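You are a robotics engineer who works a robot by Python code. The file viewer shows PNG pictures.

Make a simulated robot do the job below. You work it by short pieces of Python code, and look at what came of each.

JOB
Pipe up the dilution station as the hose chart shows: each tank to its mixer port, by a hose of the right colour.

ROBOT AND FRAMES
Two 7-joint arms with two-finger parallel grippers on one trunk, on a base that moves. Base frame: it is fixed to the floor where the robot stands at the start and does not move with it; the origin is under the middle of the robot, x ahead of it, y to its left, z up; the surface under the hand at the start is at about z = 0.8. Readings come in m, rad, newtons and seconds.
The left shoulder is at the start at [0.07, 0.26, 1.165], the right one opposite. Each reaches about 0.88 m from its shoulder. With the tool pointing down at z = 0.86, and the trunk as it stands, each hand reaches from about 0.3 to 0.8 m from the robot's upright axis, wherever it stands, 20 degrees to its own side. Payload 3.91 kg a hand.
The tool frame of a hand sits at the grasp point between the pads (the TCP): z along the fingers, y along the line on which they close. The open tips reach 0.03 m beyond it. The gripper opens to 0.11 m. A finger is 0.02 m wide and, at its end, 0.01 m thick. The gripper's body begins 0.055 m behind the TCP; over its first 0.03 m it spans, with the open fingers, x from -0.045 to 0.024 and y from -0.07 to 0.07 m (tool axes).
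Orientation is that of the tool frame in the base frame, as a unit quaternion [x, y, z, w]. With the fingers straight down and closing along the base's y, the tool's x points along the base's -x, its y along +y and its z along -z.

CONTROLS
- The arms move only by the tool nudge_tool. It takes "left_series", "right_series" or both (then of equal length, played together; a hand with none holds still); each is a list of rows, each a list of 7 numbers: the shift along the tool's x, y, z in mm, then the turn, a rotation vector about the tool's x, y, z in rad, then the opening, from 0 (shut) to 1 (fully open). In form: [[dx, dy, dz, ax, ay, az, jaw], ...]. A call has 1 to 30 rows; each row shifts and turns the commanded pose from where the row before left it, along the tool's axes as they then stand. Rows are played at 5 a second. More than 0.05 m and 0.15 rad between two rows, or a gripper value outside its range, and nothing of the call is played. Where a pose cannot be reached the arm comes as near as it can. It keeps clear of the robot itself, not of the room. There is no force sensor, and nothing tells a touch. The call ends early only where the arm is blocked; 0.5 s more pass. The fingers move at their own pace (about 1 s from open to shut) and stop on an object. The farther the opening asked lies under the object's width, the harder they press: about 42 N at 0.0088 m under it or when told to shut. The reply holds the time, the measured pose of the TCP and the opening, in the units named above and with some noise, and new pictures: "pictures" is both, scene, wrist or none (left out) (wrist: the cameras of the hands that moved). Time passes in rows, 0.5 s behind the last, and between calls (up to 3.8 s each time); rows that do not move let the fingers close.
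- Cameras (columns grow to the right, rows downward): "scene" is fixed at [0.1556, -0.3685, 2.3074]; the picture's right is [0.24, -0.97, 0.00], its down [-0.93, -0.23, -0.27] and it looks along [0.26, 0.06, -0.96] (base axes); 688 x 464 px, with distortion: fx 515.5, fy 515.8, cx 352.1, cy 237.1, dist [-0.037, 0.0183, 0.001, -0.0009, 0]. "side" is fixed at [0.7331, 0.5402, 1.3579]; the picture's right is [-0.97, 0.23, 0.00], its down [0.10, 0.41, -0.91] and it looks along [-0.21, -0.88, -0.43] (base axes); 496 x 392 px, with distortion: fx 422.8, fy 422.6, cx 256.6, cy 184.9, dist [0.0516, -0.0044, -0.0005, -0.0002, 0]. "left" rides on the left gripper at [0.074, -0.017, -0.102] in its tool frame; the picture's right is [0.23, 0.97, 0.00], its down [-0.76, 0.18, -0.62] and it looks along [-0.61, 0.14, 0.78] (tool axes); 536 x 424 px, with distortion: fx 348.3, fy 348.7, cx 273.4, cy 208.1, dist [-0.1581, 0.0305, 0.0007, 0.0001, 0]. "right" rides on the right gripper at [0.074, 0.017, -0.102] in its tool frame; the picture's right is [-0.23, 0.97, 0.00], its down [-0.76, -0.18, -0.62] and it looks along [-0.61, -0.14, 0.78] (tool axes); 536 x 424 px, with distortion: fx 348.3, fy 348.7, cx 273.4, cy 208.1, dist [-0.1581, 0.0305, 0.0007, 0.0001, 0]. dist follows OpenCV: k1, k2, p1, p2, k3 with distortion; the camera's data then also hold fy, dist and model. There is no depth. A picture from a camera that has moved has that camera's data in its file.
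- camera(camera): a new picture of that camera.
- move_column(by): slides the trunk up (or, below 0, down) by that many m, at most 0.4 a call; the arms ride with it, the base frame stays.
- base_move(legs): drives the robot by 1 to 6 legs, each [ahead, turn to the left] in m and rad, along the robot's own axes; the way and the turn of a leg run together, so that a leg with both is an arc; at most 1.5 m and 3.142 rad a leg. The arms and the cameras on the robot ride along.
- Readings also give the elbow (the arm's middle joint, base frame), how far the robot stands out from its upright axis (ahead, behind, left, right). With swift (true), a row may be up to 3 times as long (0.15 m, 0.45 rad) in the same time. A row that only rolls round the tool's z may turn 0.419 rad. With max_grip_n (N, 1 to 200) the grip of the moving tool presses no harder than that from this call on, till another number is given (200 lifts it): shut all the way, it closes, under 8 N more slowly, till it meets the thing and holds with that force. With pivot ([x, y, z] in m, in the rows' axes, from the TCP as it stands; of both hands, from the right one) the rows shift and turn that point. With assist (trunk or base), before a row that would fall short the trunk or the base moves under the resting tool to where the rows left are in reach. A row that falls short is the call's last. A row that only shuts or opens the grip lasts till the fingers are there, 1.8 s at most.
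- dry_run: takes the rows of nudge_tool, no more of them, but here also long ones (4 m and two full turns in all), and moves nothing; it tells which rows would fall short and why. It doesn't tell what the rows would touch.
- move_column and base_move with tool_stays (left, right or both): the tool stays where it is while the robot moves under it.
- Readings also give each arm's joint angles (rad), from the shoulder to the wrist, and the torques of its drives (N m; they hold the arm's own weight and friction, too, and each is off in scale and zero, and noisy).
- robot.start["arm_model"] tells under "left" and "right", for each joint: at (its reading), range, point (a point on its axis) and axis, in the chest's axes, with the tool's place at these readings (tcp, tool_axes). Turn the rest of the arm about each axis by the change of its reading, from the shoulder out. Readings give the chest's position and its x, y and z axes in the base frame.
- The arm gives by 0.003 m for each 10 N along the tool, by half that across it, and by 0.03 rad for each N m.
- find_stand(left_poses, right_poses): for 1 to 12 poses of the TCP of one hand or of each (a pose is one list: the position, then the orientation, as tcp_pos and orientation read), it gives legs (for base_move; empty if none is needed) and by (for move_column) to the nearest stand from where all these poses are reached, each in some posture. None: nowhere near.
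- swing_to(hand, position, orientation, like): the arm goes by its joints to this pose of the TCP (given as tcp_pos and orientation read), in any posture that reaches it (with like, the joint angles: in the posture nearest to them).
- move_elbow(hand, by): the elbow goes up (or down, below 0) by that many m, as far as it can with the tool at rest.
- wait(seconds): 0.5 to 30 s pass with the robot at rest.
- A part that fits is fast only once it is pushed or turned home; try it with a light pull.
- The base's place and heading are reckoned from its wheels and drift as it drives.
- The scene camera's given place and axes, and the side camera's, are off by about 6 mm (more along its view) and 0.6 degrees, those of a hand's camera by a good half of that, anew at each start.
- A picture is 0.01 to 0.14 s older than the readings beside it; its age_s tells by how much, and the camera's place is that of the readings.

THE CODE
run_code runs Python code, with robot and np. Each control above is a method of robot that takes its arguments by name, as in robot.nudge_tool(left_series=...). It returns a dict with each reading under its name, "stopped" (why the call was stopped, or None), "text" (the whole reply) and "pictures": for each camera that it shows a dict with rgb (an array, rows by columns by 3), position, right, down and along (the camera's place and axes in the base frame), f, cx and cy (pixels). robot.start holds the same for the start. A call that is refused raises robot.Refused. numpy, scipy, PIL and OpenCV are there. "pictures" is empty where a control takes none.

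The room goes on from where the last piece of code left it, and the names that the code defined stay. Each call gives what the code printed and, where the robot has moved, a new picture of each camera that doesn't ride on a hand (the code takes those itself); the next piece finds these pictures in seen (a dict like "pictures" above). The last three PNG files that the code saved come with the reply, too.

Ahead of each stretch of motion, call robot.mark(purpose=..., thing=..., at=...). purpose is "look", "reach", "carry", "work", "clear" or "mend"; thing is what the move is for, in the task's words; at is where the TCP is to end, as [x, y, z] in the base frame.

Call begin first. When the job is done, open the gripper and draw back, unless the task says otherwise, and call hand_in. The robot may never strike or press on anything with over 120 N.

Request:
begin()

```text
The code runs in /workdir/runs/start0.
clock: 0.0
left_tcp_pos: [0.317, -0.0126, 1.211]
left_orientation: [-0.002, 1.0, 0.0, -0.001]
left_opening: 0.1098
left_joint angles: [2.531, 0.045, -1.548, 1.906, -1.203, 0.909, -2.658]
left_joint torques: [11.59, 5.75, 4.6, -5.62, 0.0, 0.04, 0.12]
left_elbow: [0.2872, 0.2463, 1.4774]
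right_tcp_pos: [0.4746, -0.4186, 1.2058]
right_orientation: [0.0, 1.0, 0.0, -0.001]
right_opening: 0.11
right_joint angles: [-0.403, 2.56, 0.513, 1.621, -1.363, 0.867, 2.187]
right_joint torques: [12.88, 8.12, 6.17, -6.01, -0.14, -0.09, -0.03]
right_elbow: [0.222, -0.4553, 1.4524]
trunk travel left (down, up): [-0.675, 0.265]
robot x, y, heading: [0.0008, 0.0003, -0.002]
stands out: [0.528, 0.284, 0.324, 0.537]
chest position: [-0.0001, 0.0004, 1.1656]
chest axes: [[1.0, 0.0, -0.0001], [0.0, 1.0, 0.0002], [0.0001, -0.0002, 1.0]]
at 0 s; pictures: scene, side
```

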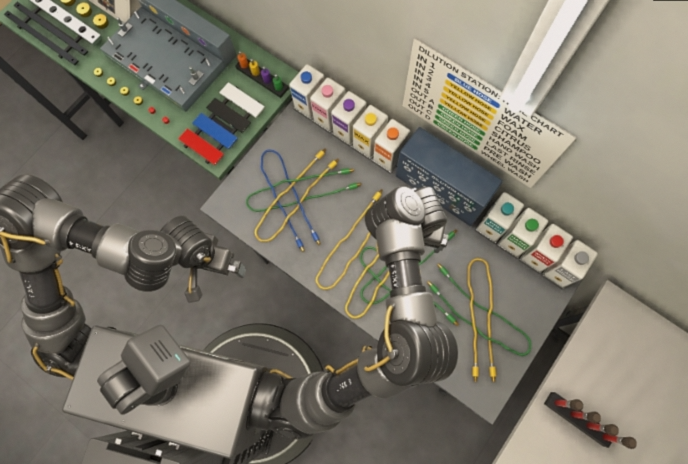

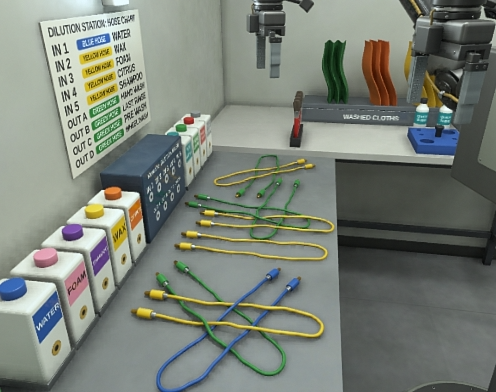

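```python
import numpy as np, cv2
from PIL import Image
print(robot.start.keys())
print(robot.start['arm_model'])
P={}
for c in ['scene','side','left','right']:
    r=robot.camera(camera=c)
    P[c]=r['pictures'][c]
    print(c,{k:v for k,v in P[c].items() if k!='rgb'})
def save(name,img,s=1,box=None):
    if box is not None:
        x0,y0,x1,y1=box; img=img[y0:y1,x0:x1]
    im=cv2.resize(np.ascontiguousarray(img),None,fx=s,fy=s,interpolation=cv2.INTER_CUBIC)
    Image.fromarray(im).save(name)
save('scene.png',P['scene']['rgb'],3,(190,20,620,440))
save('side.png',P['side']['rgb'],3)
save('hands.png',np.hstack([P['left']['rgb'],P['right']['rgb']]),1.6)
```

```text
dict_keys(['stopped', 'text', 'clock', 'left_tcp_pos', 'left_orientation', 'left_opening', 'left_joint angles', 'left_joint torques', 'left_elbow', 'right_tcp_pos', 'right_orientation', 'right_opening', 'right_joint angles', 'right_joint torques', 'right_elbow', 'trunk travel left (down, up)', 'robot x, y, heading', 'stands out', 'chest position', 'chest axes', 'pictures', 'arm_model'])
{'left': {'at': [2.52985, 0.0459, -1.54828, 1.90555, -1.20253, 0.90897, -2.65849], 'range': [[-1.15192, 2.96706], [-0.40143, 2.56563], [-2.56563, 2.56563], [0.03491, 2.51327], [-1.46608, 1.46608], [-2.00713, 2.00713], [-3.00197, 3.00197]], 'point': [[0.0698, 0.188, 0.0001], [0.0698, 0.2604, 0.0], [0.135, 0.2656, 0.0929], [0.2871, 0.2468, 0.3111], [0.262, 0.0156, 0.2843], [0.3162, -0.0128, 0.2367], [0.3162, -0.0129, 0.1817]], 'axis': [[0.0, -1.0, 0.0002], [-0.8187, 0.0001, 0.5742], [-0.5736, -0.0461, -0.8179], [0.8191, -0.0226, -0.5732], [-0.5443, 0.2845, -0.7891], [0.4637, 0.886, -0.0004], [-0.0003, 0.0006, 1.0]], 'slides': [False, False, False, False, False, False, False], 'tcp': [0.3163, -0.0129, 0.0467], 'tool_axes': [[-1.0,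 -0.0009, -0.0003], [-0.0009, 1.0, -0.0006], [0.0003, -0.0006, -1.0]]}, 'right': {'at': [-0.40404, 2.56005, 0.51313, 1.62124, -1.36293, 0.86778, 2.1876], 'range': [[-1.15192, 2.96706], [-0.40143, 2.56563], [-2.56563, 2.56563], [0.03491, 2.51327], [-1.46608, 1.46608], [-2.00713, 2.00713], [-3.00197, 3.00197]], 'point': [[0.0698, -0.1876, 0.0001], [0.0698, -0.2599, 0.0001], [0.1071, -0.3223, 0.0874], [0.2222, -0.4551, 0.288], [0.4402, -0.3699, 0.2808], [0.4744, -0.4182, 0.2306], [0.4744, -0.4181, 0.1756]], 'axis': [[0.0, -1.0, 0.0002], [-0.9196, 0.0001, 0.3929], [0.3283, -0.5492, 0.7685], [-0.2633, 0.7281, 0.6329], [0.3737, -0.5278, 0.7627], [0.8159, 0.5781, 0.0004], [0.0002, 0.0004, -1.0]], 'slides': [False, False, False, False, False, False, False], 'tcp': [0.4744, -0.4181, 0.0406], 'tool_axes': [[-1.0, 0.0003, -0.0002], [0.0003, 1.0, 0.0004], [0.0002, 0.0004, -1.0]]}}
scene {'position': array([ 0.1556, -0.3685,  2.3074]), 'right': array([ 0.2397, -0.9708,  0.    ]), 'down': array([-0.9347, -0.2308, -0.2702]), 'along': array([ 0.2623,  0.0648, -0.9628]), 'f': 515.5, 'cx': 352.1, 'cy': 237.1, 'fy': 515.8, 'dist': array([-0.037 ,  0.0183,  0.001 , -0.0009,  0.    ]), 'model': 'radial', 'age_s': 0.014}
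side {'position': array([0.7331, 0.5402, 1.3579]), 'right': array([-0.9729,  0.2313,  0.    ]), 'down': array([ 0.0983,  0.4136, -0.9051]), 'along': array([-0.2094, -0.8806, -0.4252]), 'f': 422.8, 'cx': 256.6, 'cy': 184.9, 'fy': 422.6, 'dist': array([ 0.0516, -0.0044, -0.0005, -0.0002,  0.    ]), 'model': 'radial', 'age_s': 0.018}
left {'position': array([ 0.2417, -0.0297,  1.3122]), 'right': array([-2.282e-01,  9.736e-01,  1.000e-04]), 'down': array([0.7618, 0.1784, 0.6227]), 'along': array([ 0.6063,  0.1421, -0.7824]), 'f': 348.3, 'cx': 273.4, 'cy': 208.1, 'fy': 348.7, 'dist': array([-1.581e-01,  3.050e-02,  7.000e-04,  1.000e-04,  0.000e+00]), 'model': 'radial', 'age_s': 0.039}
right {'position': array([ 0.4006, -0.402 ,  1.3056]), 'right': array([2.268e-01, 9.740e-01, 5.000e-04]), 'down': array([ 0.7614, -0.1777,  0.6235]), 'along': array([ 0.6073, -0.141 , -0.7818]), 'f': 348.3, 'cx': 273.4, 'cy': 208.1, 'fy': 348.7, 'dist': array([-1.581e-01,  3.050e-02,  7.000e-04,  1.000e-04,  0.000e+00]), 'model': 'radial', 'age_s': 0.035}
at 0 s; pictures: scene.png, side.png, hands.png
```

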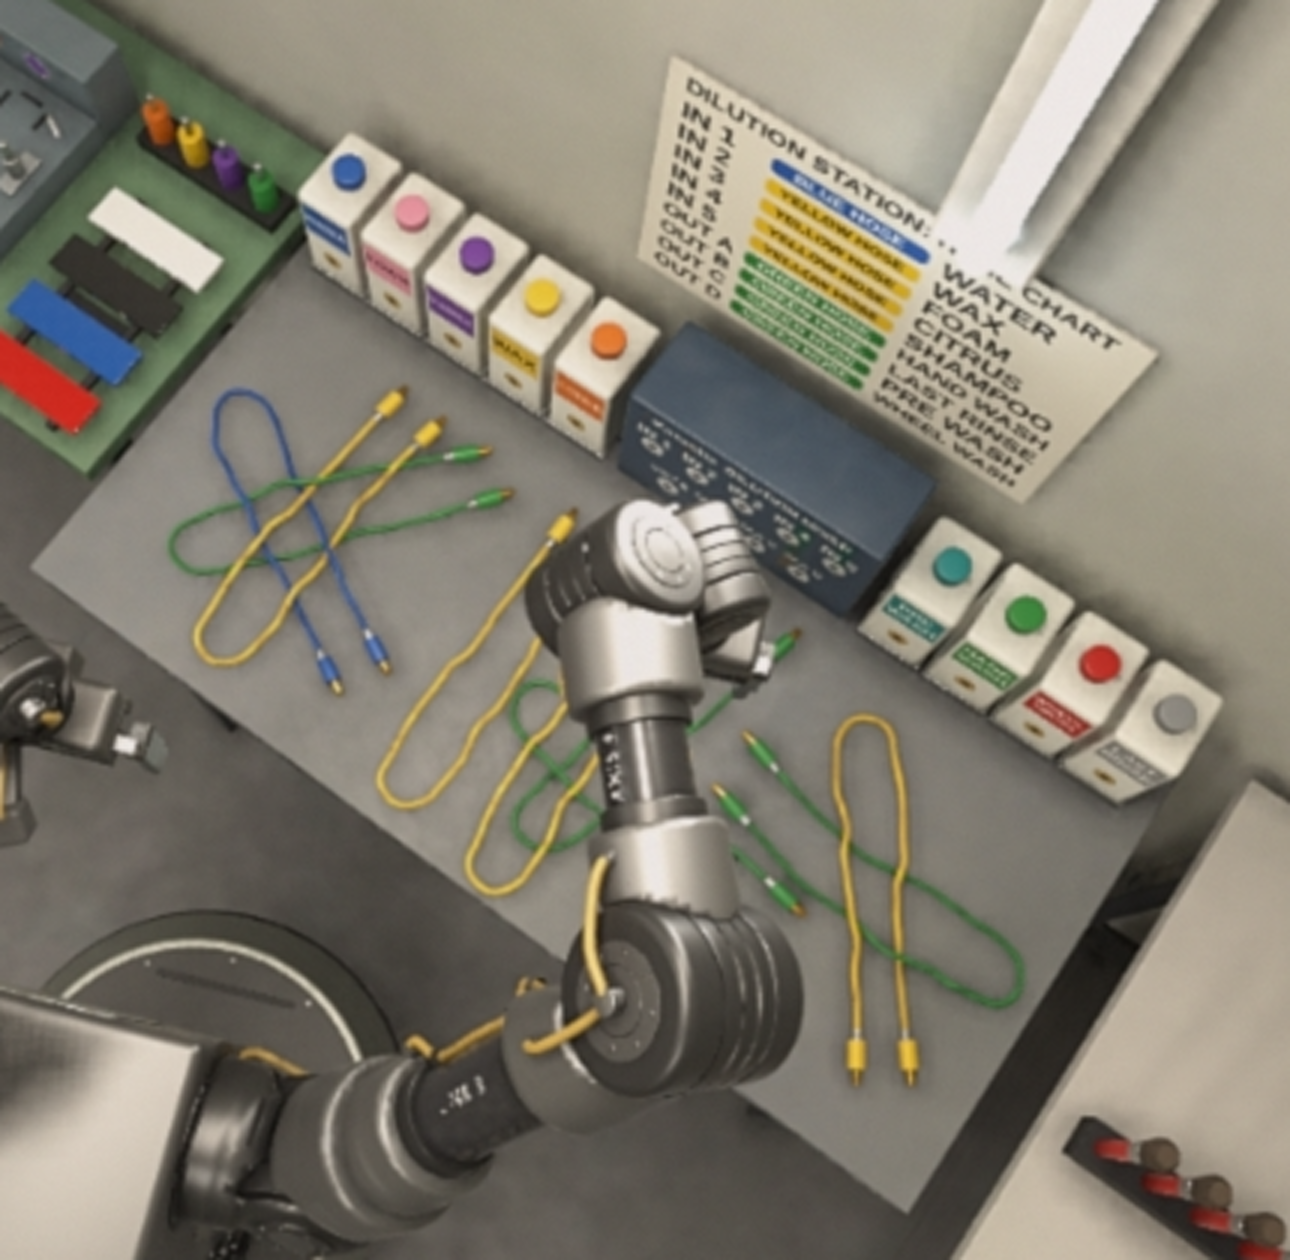

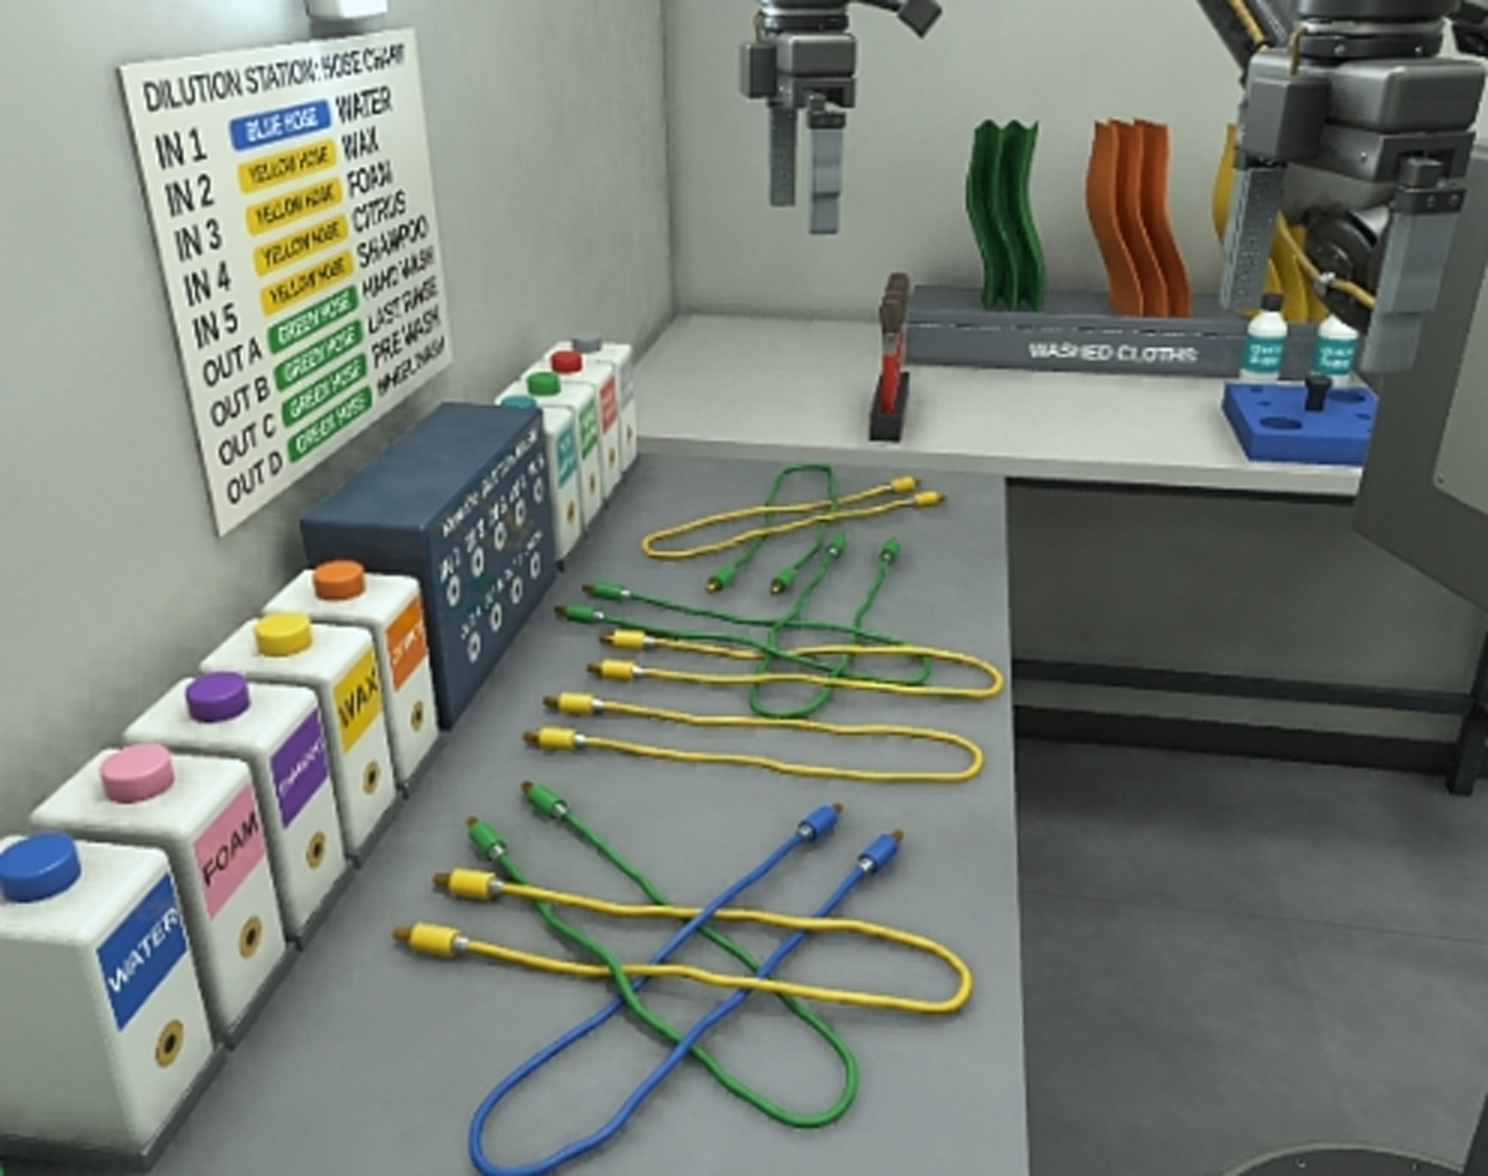

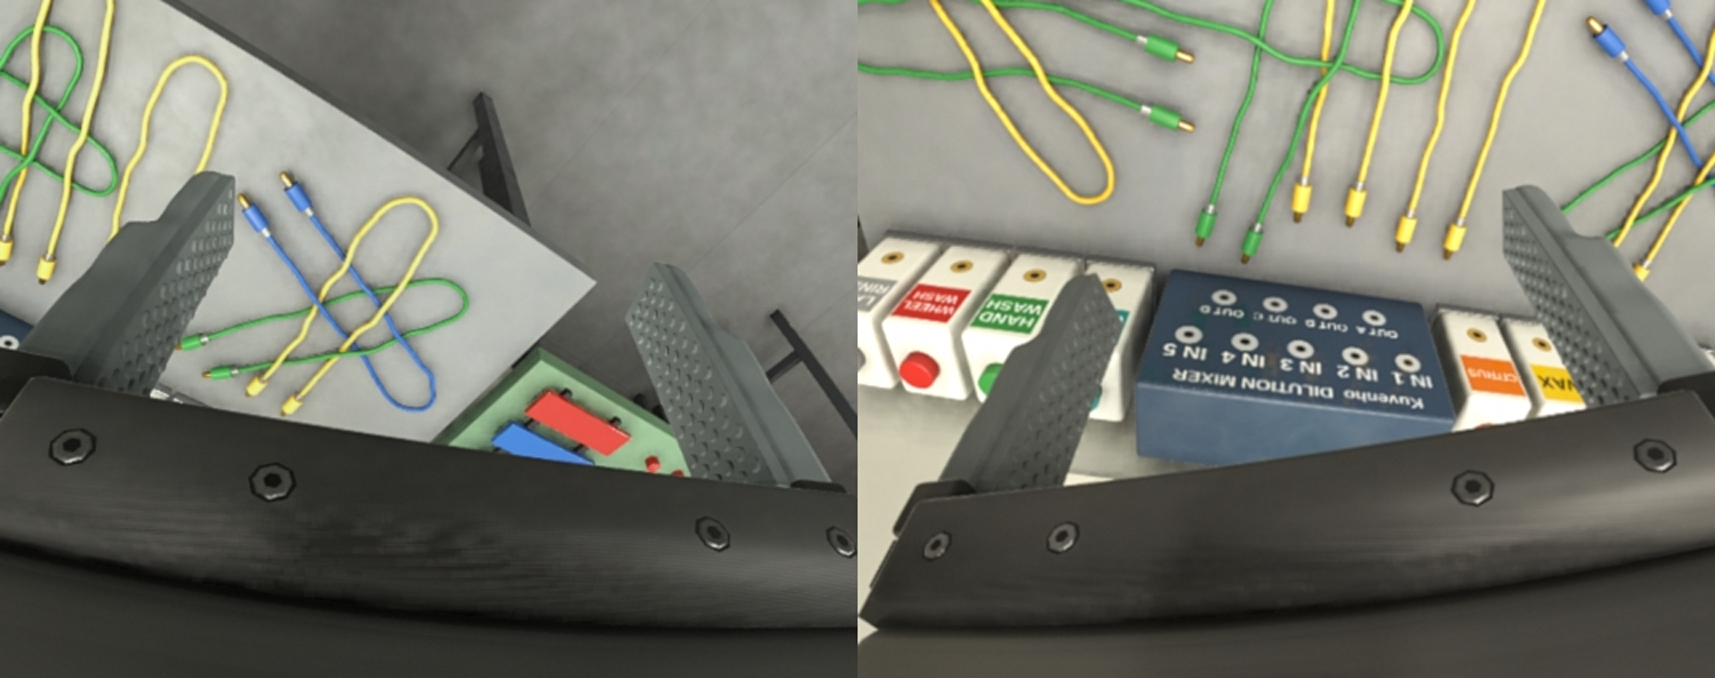

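```python
from scipy.spatial.transform import Rotation as Rot
from scipy.optimize import least_squares
import time
def grab(c,n=1):
    ims=[];ps=[];Rs=[]
    for i in range(n):
        r=robot.camera(camera=c); p=r['pictures'][c]
        ims.append(p['rgb'].astype(np.float32)); ps.append(p['position']); Rs.append(np.array([p['right'],p['down'],p['along']]))
    q=dict(p); q['rgb']=np.clip(np.mean(ims,0)+0.5,0,255).astype(np.uint8); q['position']=np.mean(ps,0)
    R=np.mean(Rs,0); U,S,Vt=np.linalg.svd(R); R=U@Vt
    q['right'],q['down'],q['along']=R
    q['name']=c
    return q
r=robot.camera(camera='scene'); print(r.keys()); print(r['text'])
t=time.time()
P0={c:grab(c,8) for c in ['scene','side','left','right']}
print(time.time()-t)
r=robot.camera(camera='scene'); print(r['text'])
def proj(p,X):
    X=np.atleast_2d(X); R=np.array([p['right'],p['down'],p['along']])
    c=(X-p['position'])@R.T; x=c[:,0]/c[:,2]; y=c[:,1]/c[:,2]
    k1,k2,p1,p2,k3=p['dist']; r2=x*x+y*y; d=1+k1*r2+k2*r2**2+k3*r2**3
    xd=x*d+2*p1*x*y+p2*(r2+2*x*x); yd=y*d+p1*(r2+2*y*y)+2*p2*x*y
    return np.stack([p['f']*xd+p['cx'],p['fy']*yd+p['cy']],1)
def ray(p,uv):
    uv=np.atleast_2d(np.array(uv,float))
    K=np.array([[p['f'],0,p['cx']],[0,p['fy'],p['cy']],[0,0,1]])
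    n=cv2.undistortPointsIter(uv.reshape(-1,1,2),K,np.array(p['dist']),None,None,(cv2.TERM_CRITERIA_COUNT|cv2.TERM_CRITERIA_EPS,50,1e-9)).reshape(-1,2)
    R=np.array([p['right'],p['down'],p['along']])
    d=np.c_[n,np.ones(len(n))]@R
    return d/np.linalg.norm(d,axis=1,keepdims=True)
def onz(p,uv,z):
    d=ray(p,uv); t=(z-p['position'][2])/d[:,2]
    return p['position']+d*t[:,None]
def tri(obs):
    A=np.zeros((3,3));b=np.zeros(3)
    for p,uv in obs:
        d=ray(p,uv)[0]; M=np.eye(3)-np.outer(d,d); A+=M; b+=M@p['position']
    X=np.linalg.solve(A,b)
    return X,[np.round(proj(p,X)[0]-np.array(uv),1) for p,uv in obs]
def crop(img,box,s,grid=True,step=10):
    x0,y0,x1,y1=box
    im=cv2.resize(np.ascontiguousarray(img[y0:y1,x0:x1]),None,fx=s,fy=s,interpolation=cv2.INTER_CUBIC)
    if grid:
        for x in range((x0//step+1)*step,x1,step):
            X=int((x-x0+0.5)*s); cv2.line(im,(X,0),(X,8),(255,0,0),1)
            if x%(2*step)==0: cv2.putText(im,str(x),(X-12,20),0,0.4,(255,0,0),1)
        for y in range((y0//step+1)*step,y1,step):
            Y=int((y-y0+0.5)*s); cv2.line(im,(0,Y),(8,Y),(255,0,0),1)
            if y%(2*step)==0: cv2.putText(im,str(y),(10,Y+4),0,0.4,(255,0,0),1)
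    return im
def sv(n,im): Image.fromarray(im).save(n)
sv('a.png',crop(P0['right']['rgb'],(0,0,536,300),3))
sv('b.png',crop(P0['side']['rgb'],(0,100,340,392),4))
sv('c.png',crop(P0['left']['rgb'],(0,0,400,300),4))
```

```text
dict_keys(['stopped', 'text', 'taken', 'pictures'])
taken
14.782780885696411
taken
at 0 s; pictures: a.png, b.png, c.png
```

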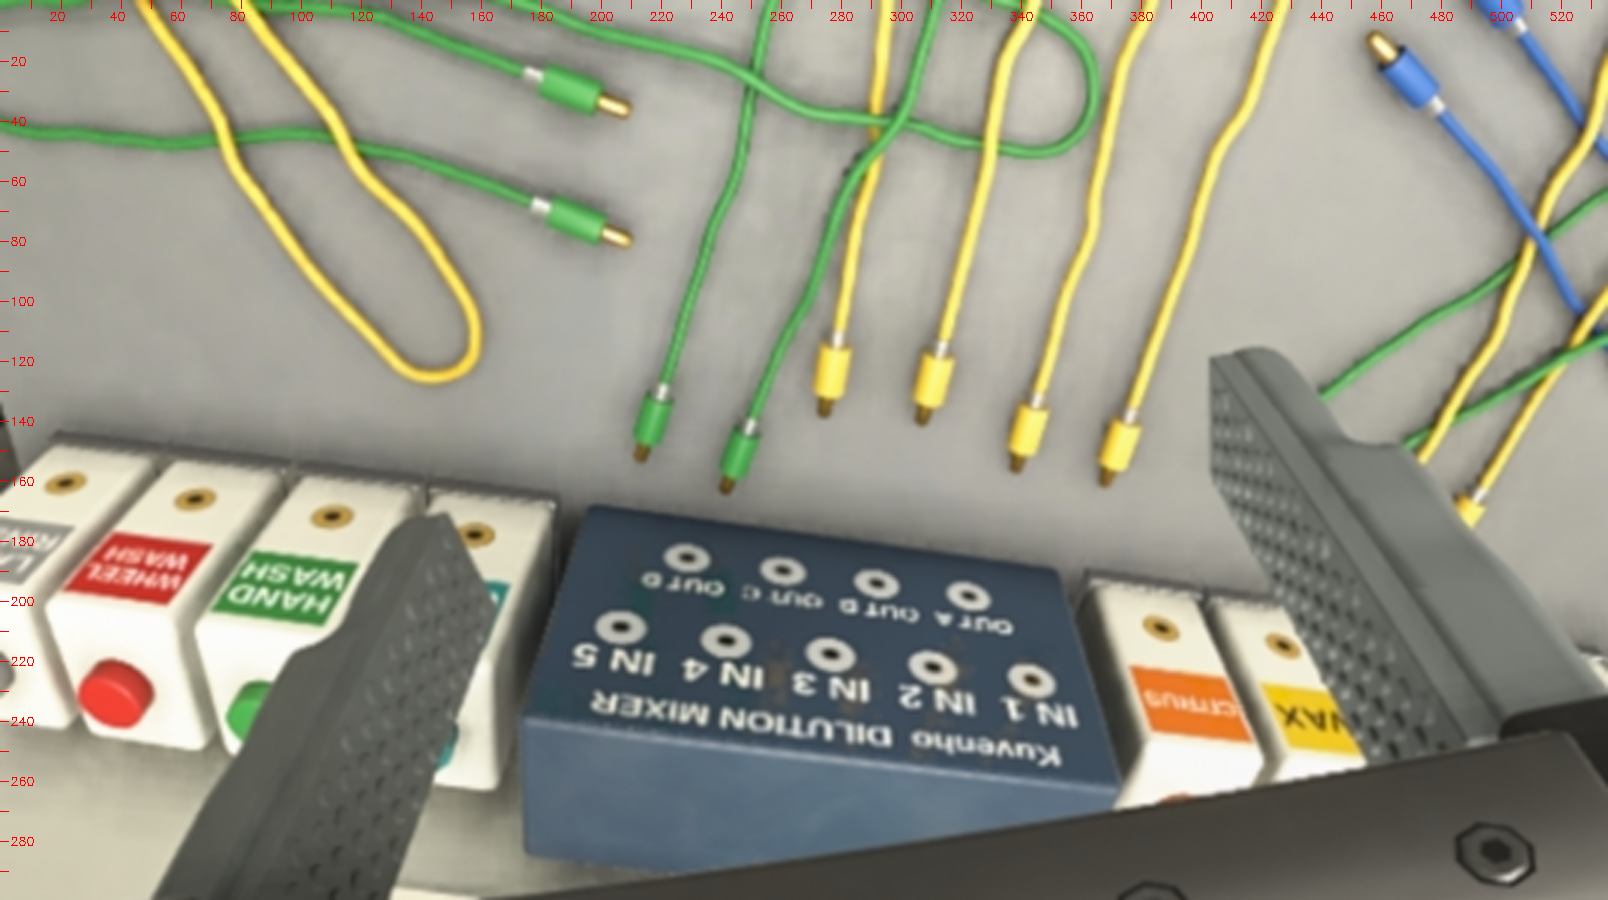

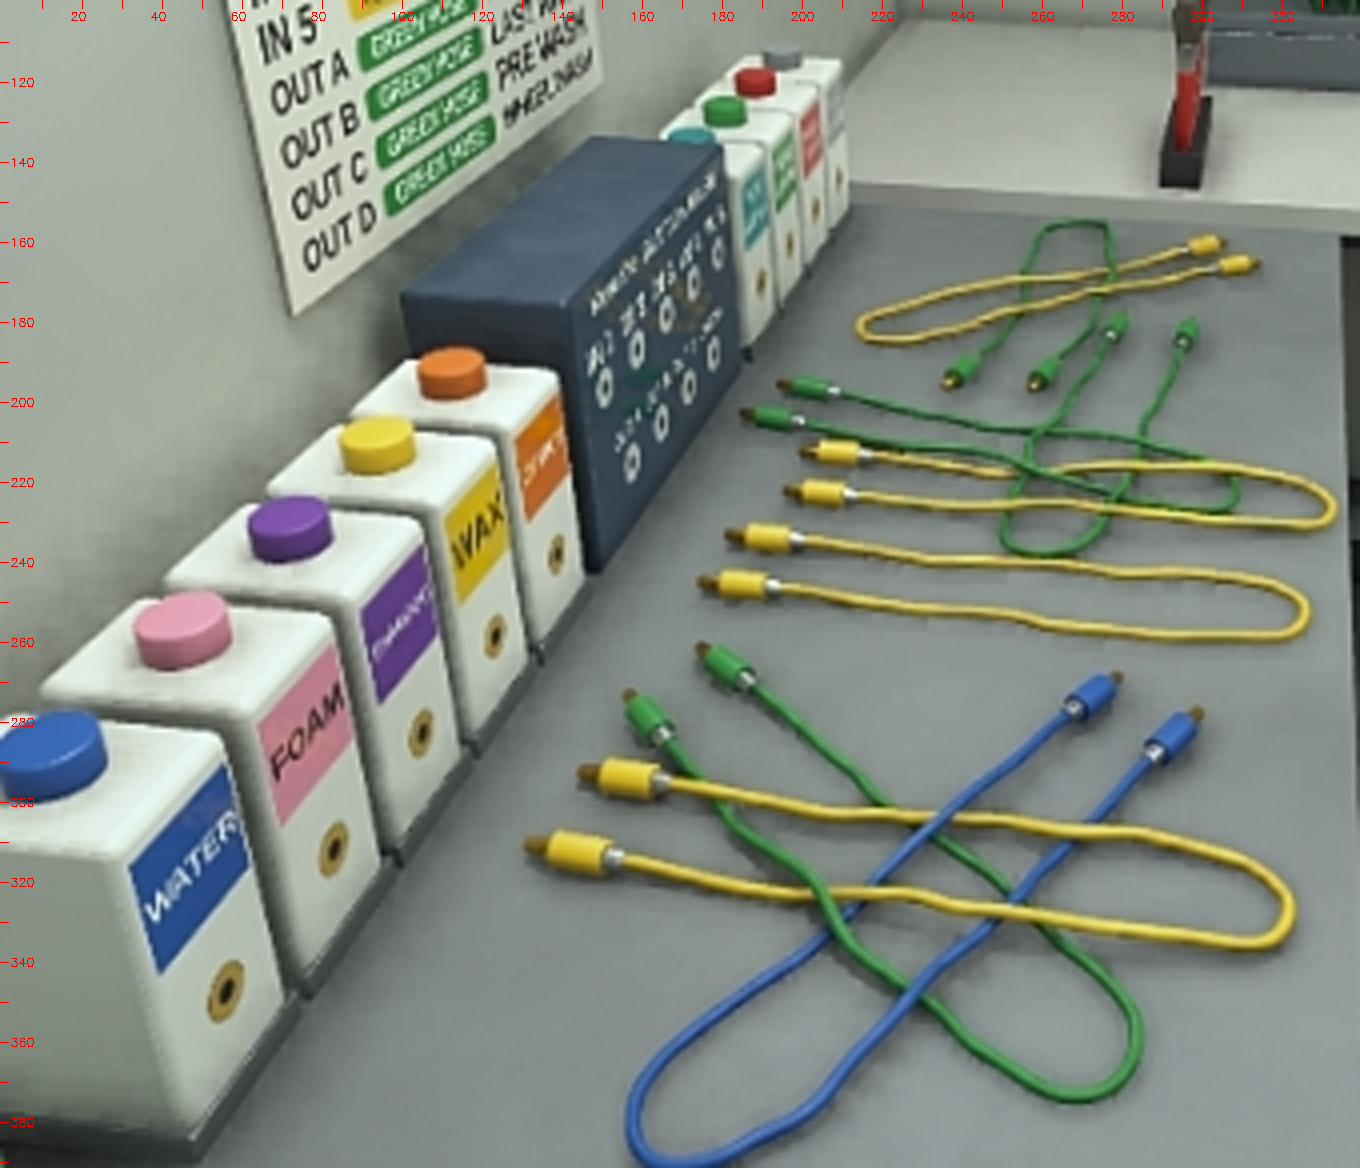

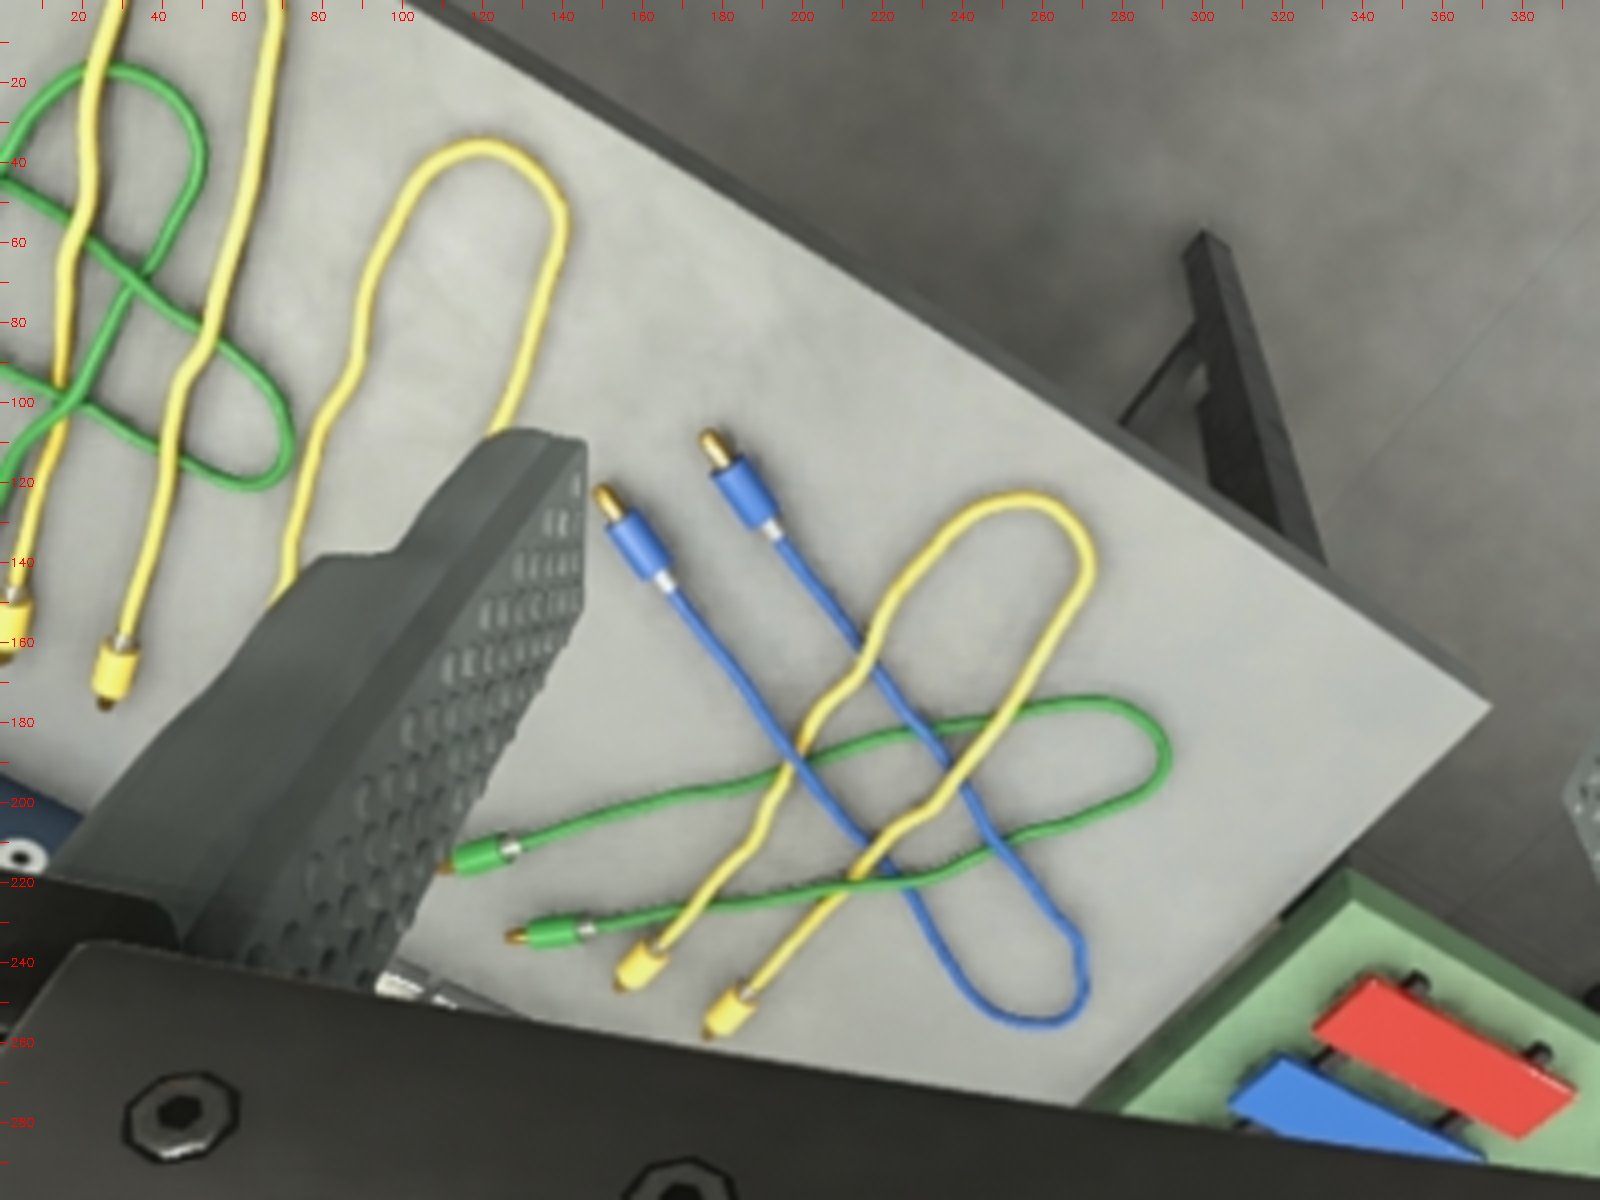

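```python
sv('a.png',crop(P0['scene']['rgb'],(230,60,420,270),7))
sv('b.png',crop(P0['scene']['rgb'],(390,120,600,300),7))
sv('c.png',crop(P0['scene']['rgb'],(300,220,550,430),6))
```

```text
at 0 s; pictures: a.png, b.png, c.png
```

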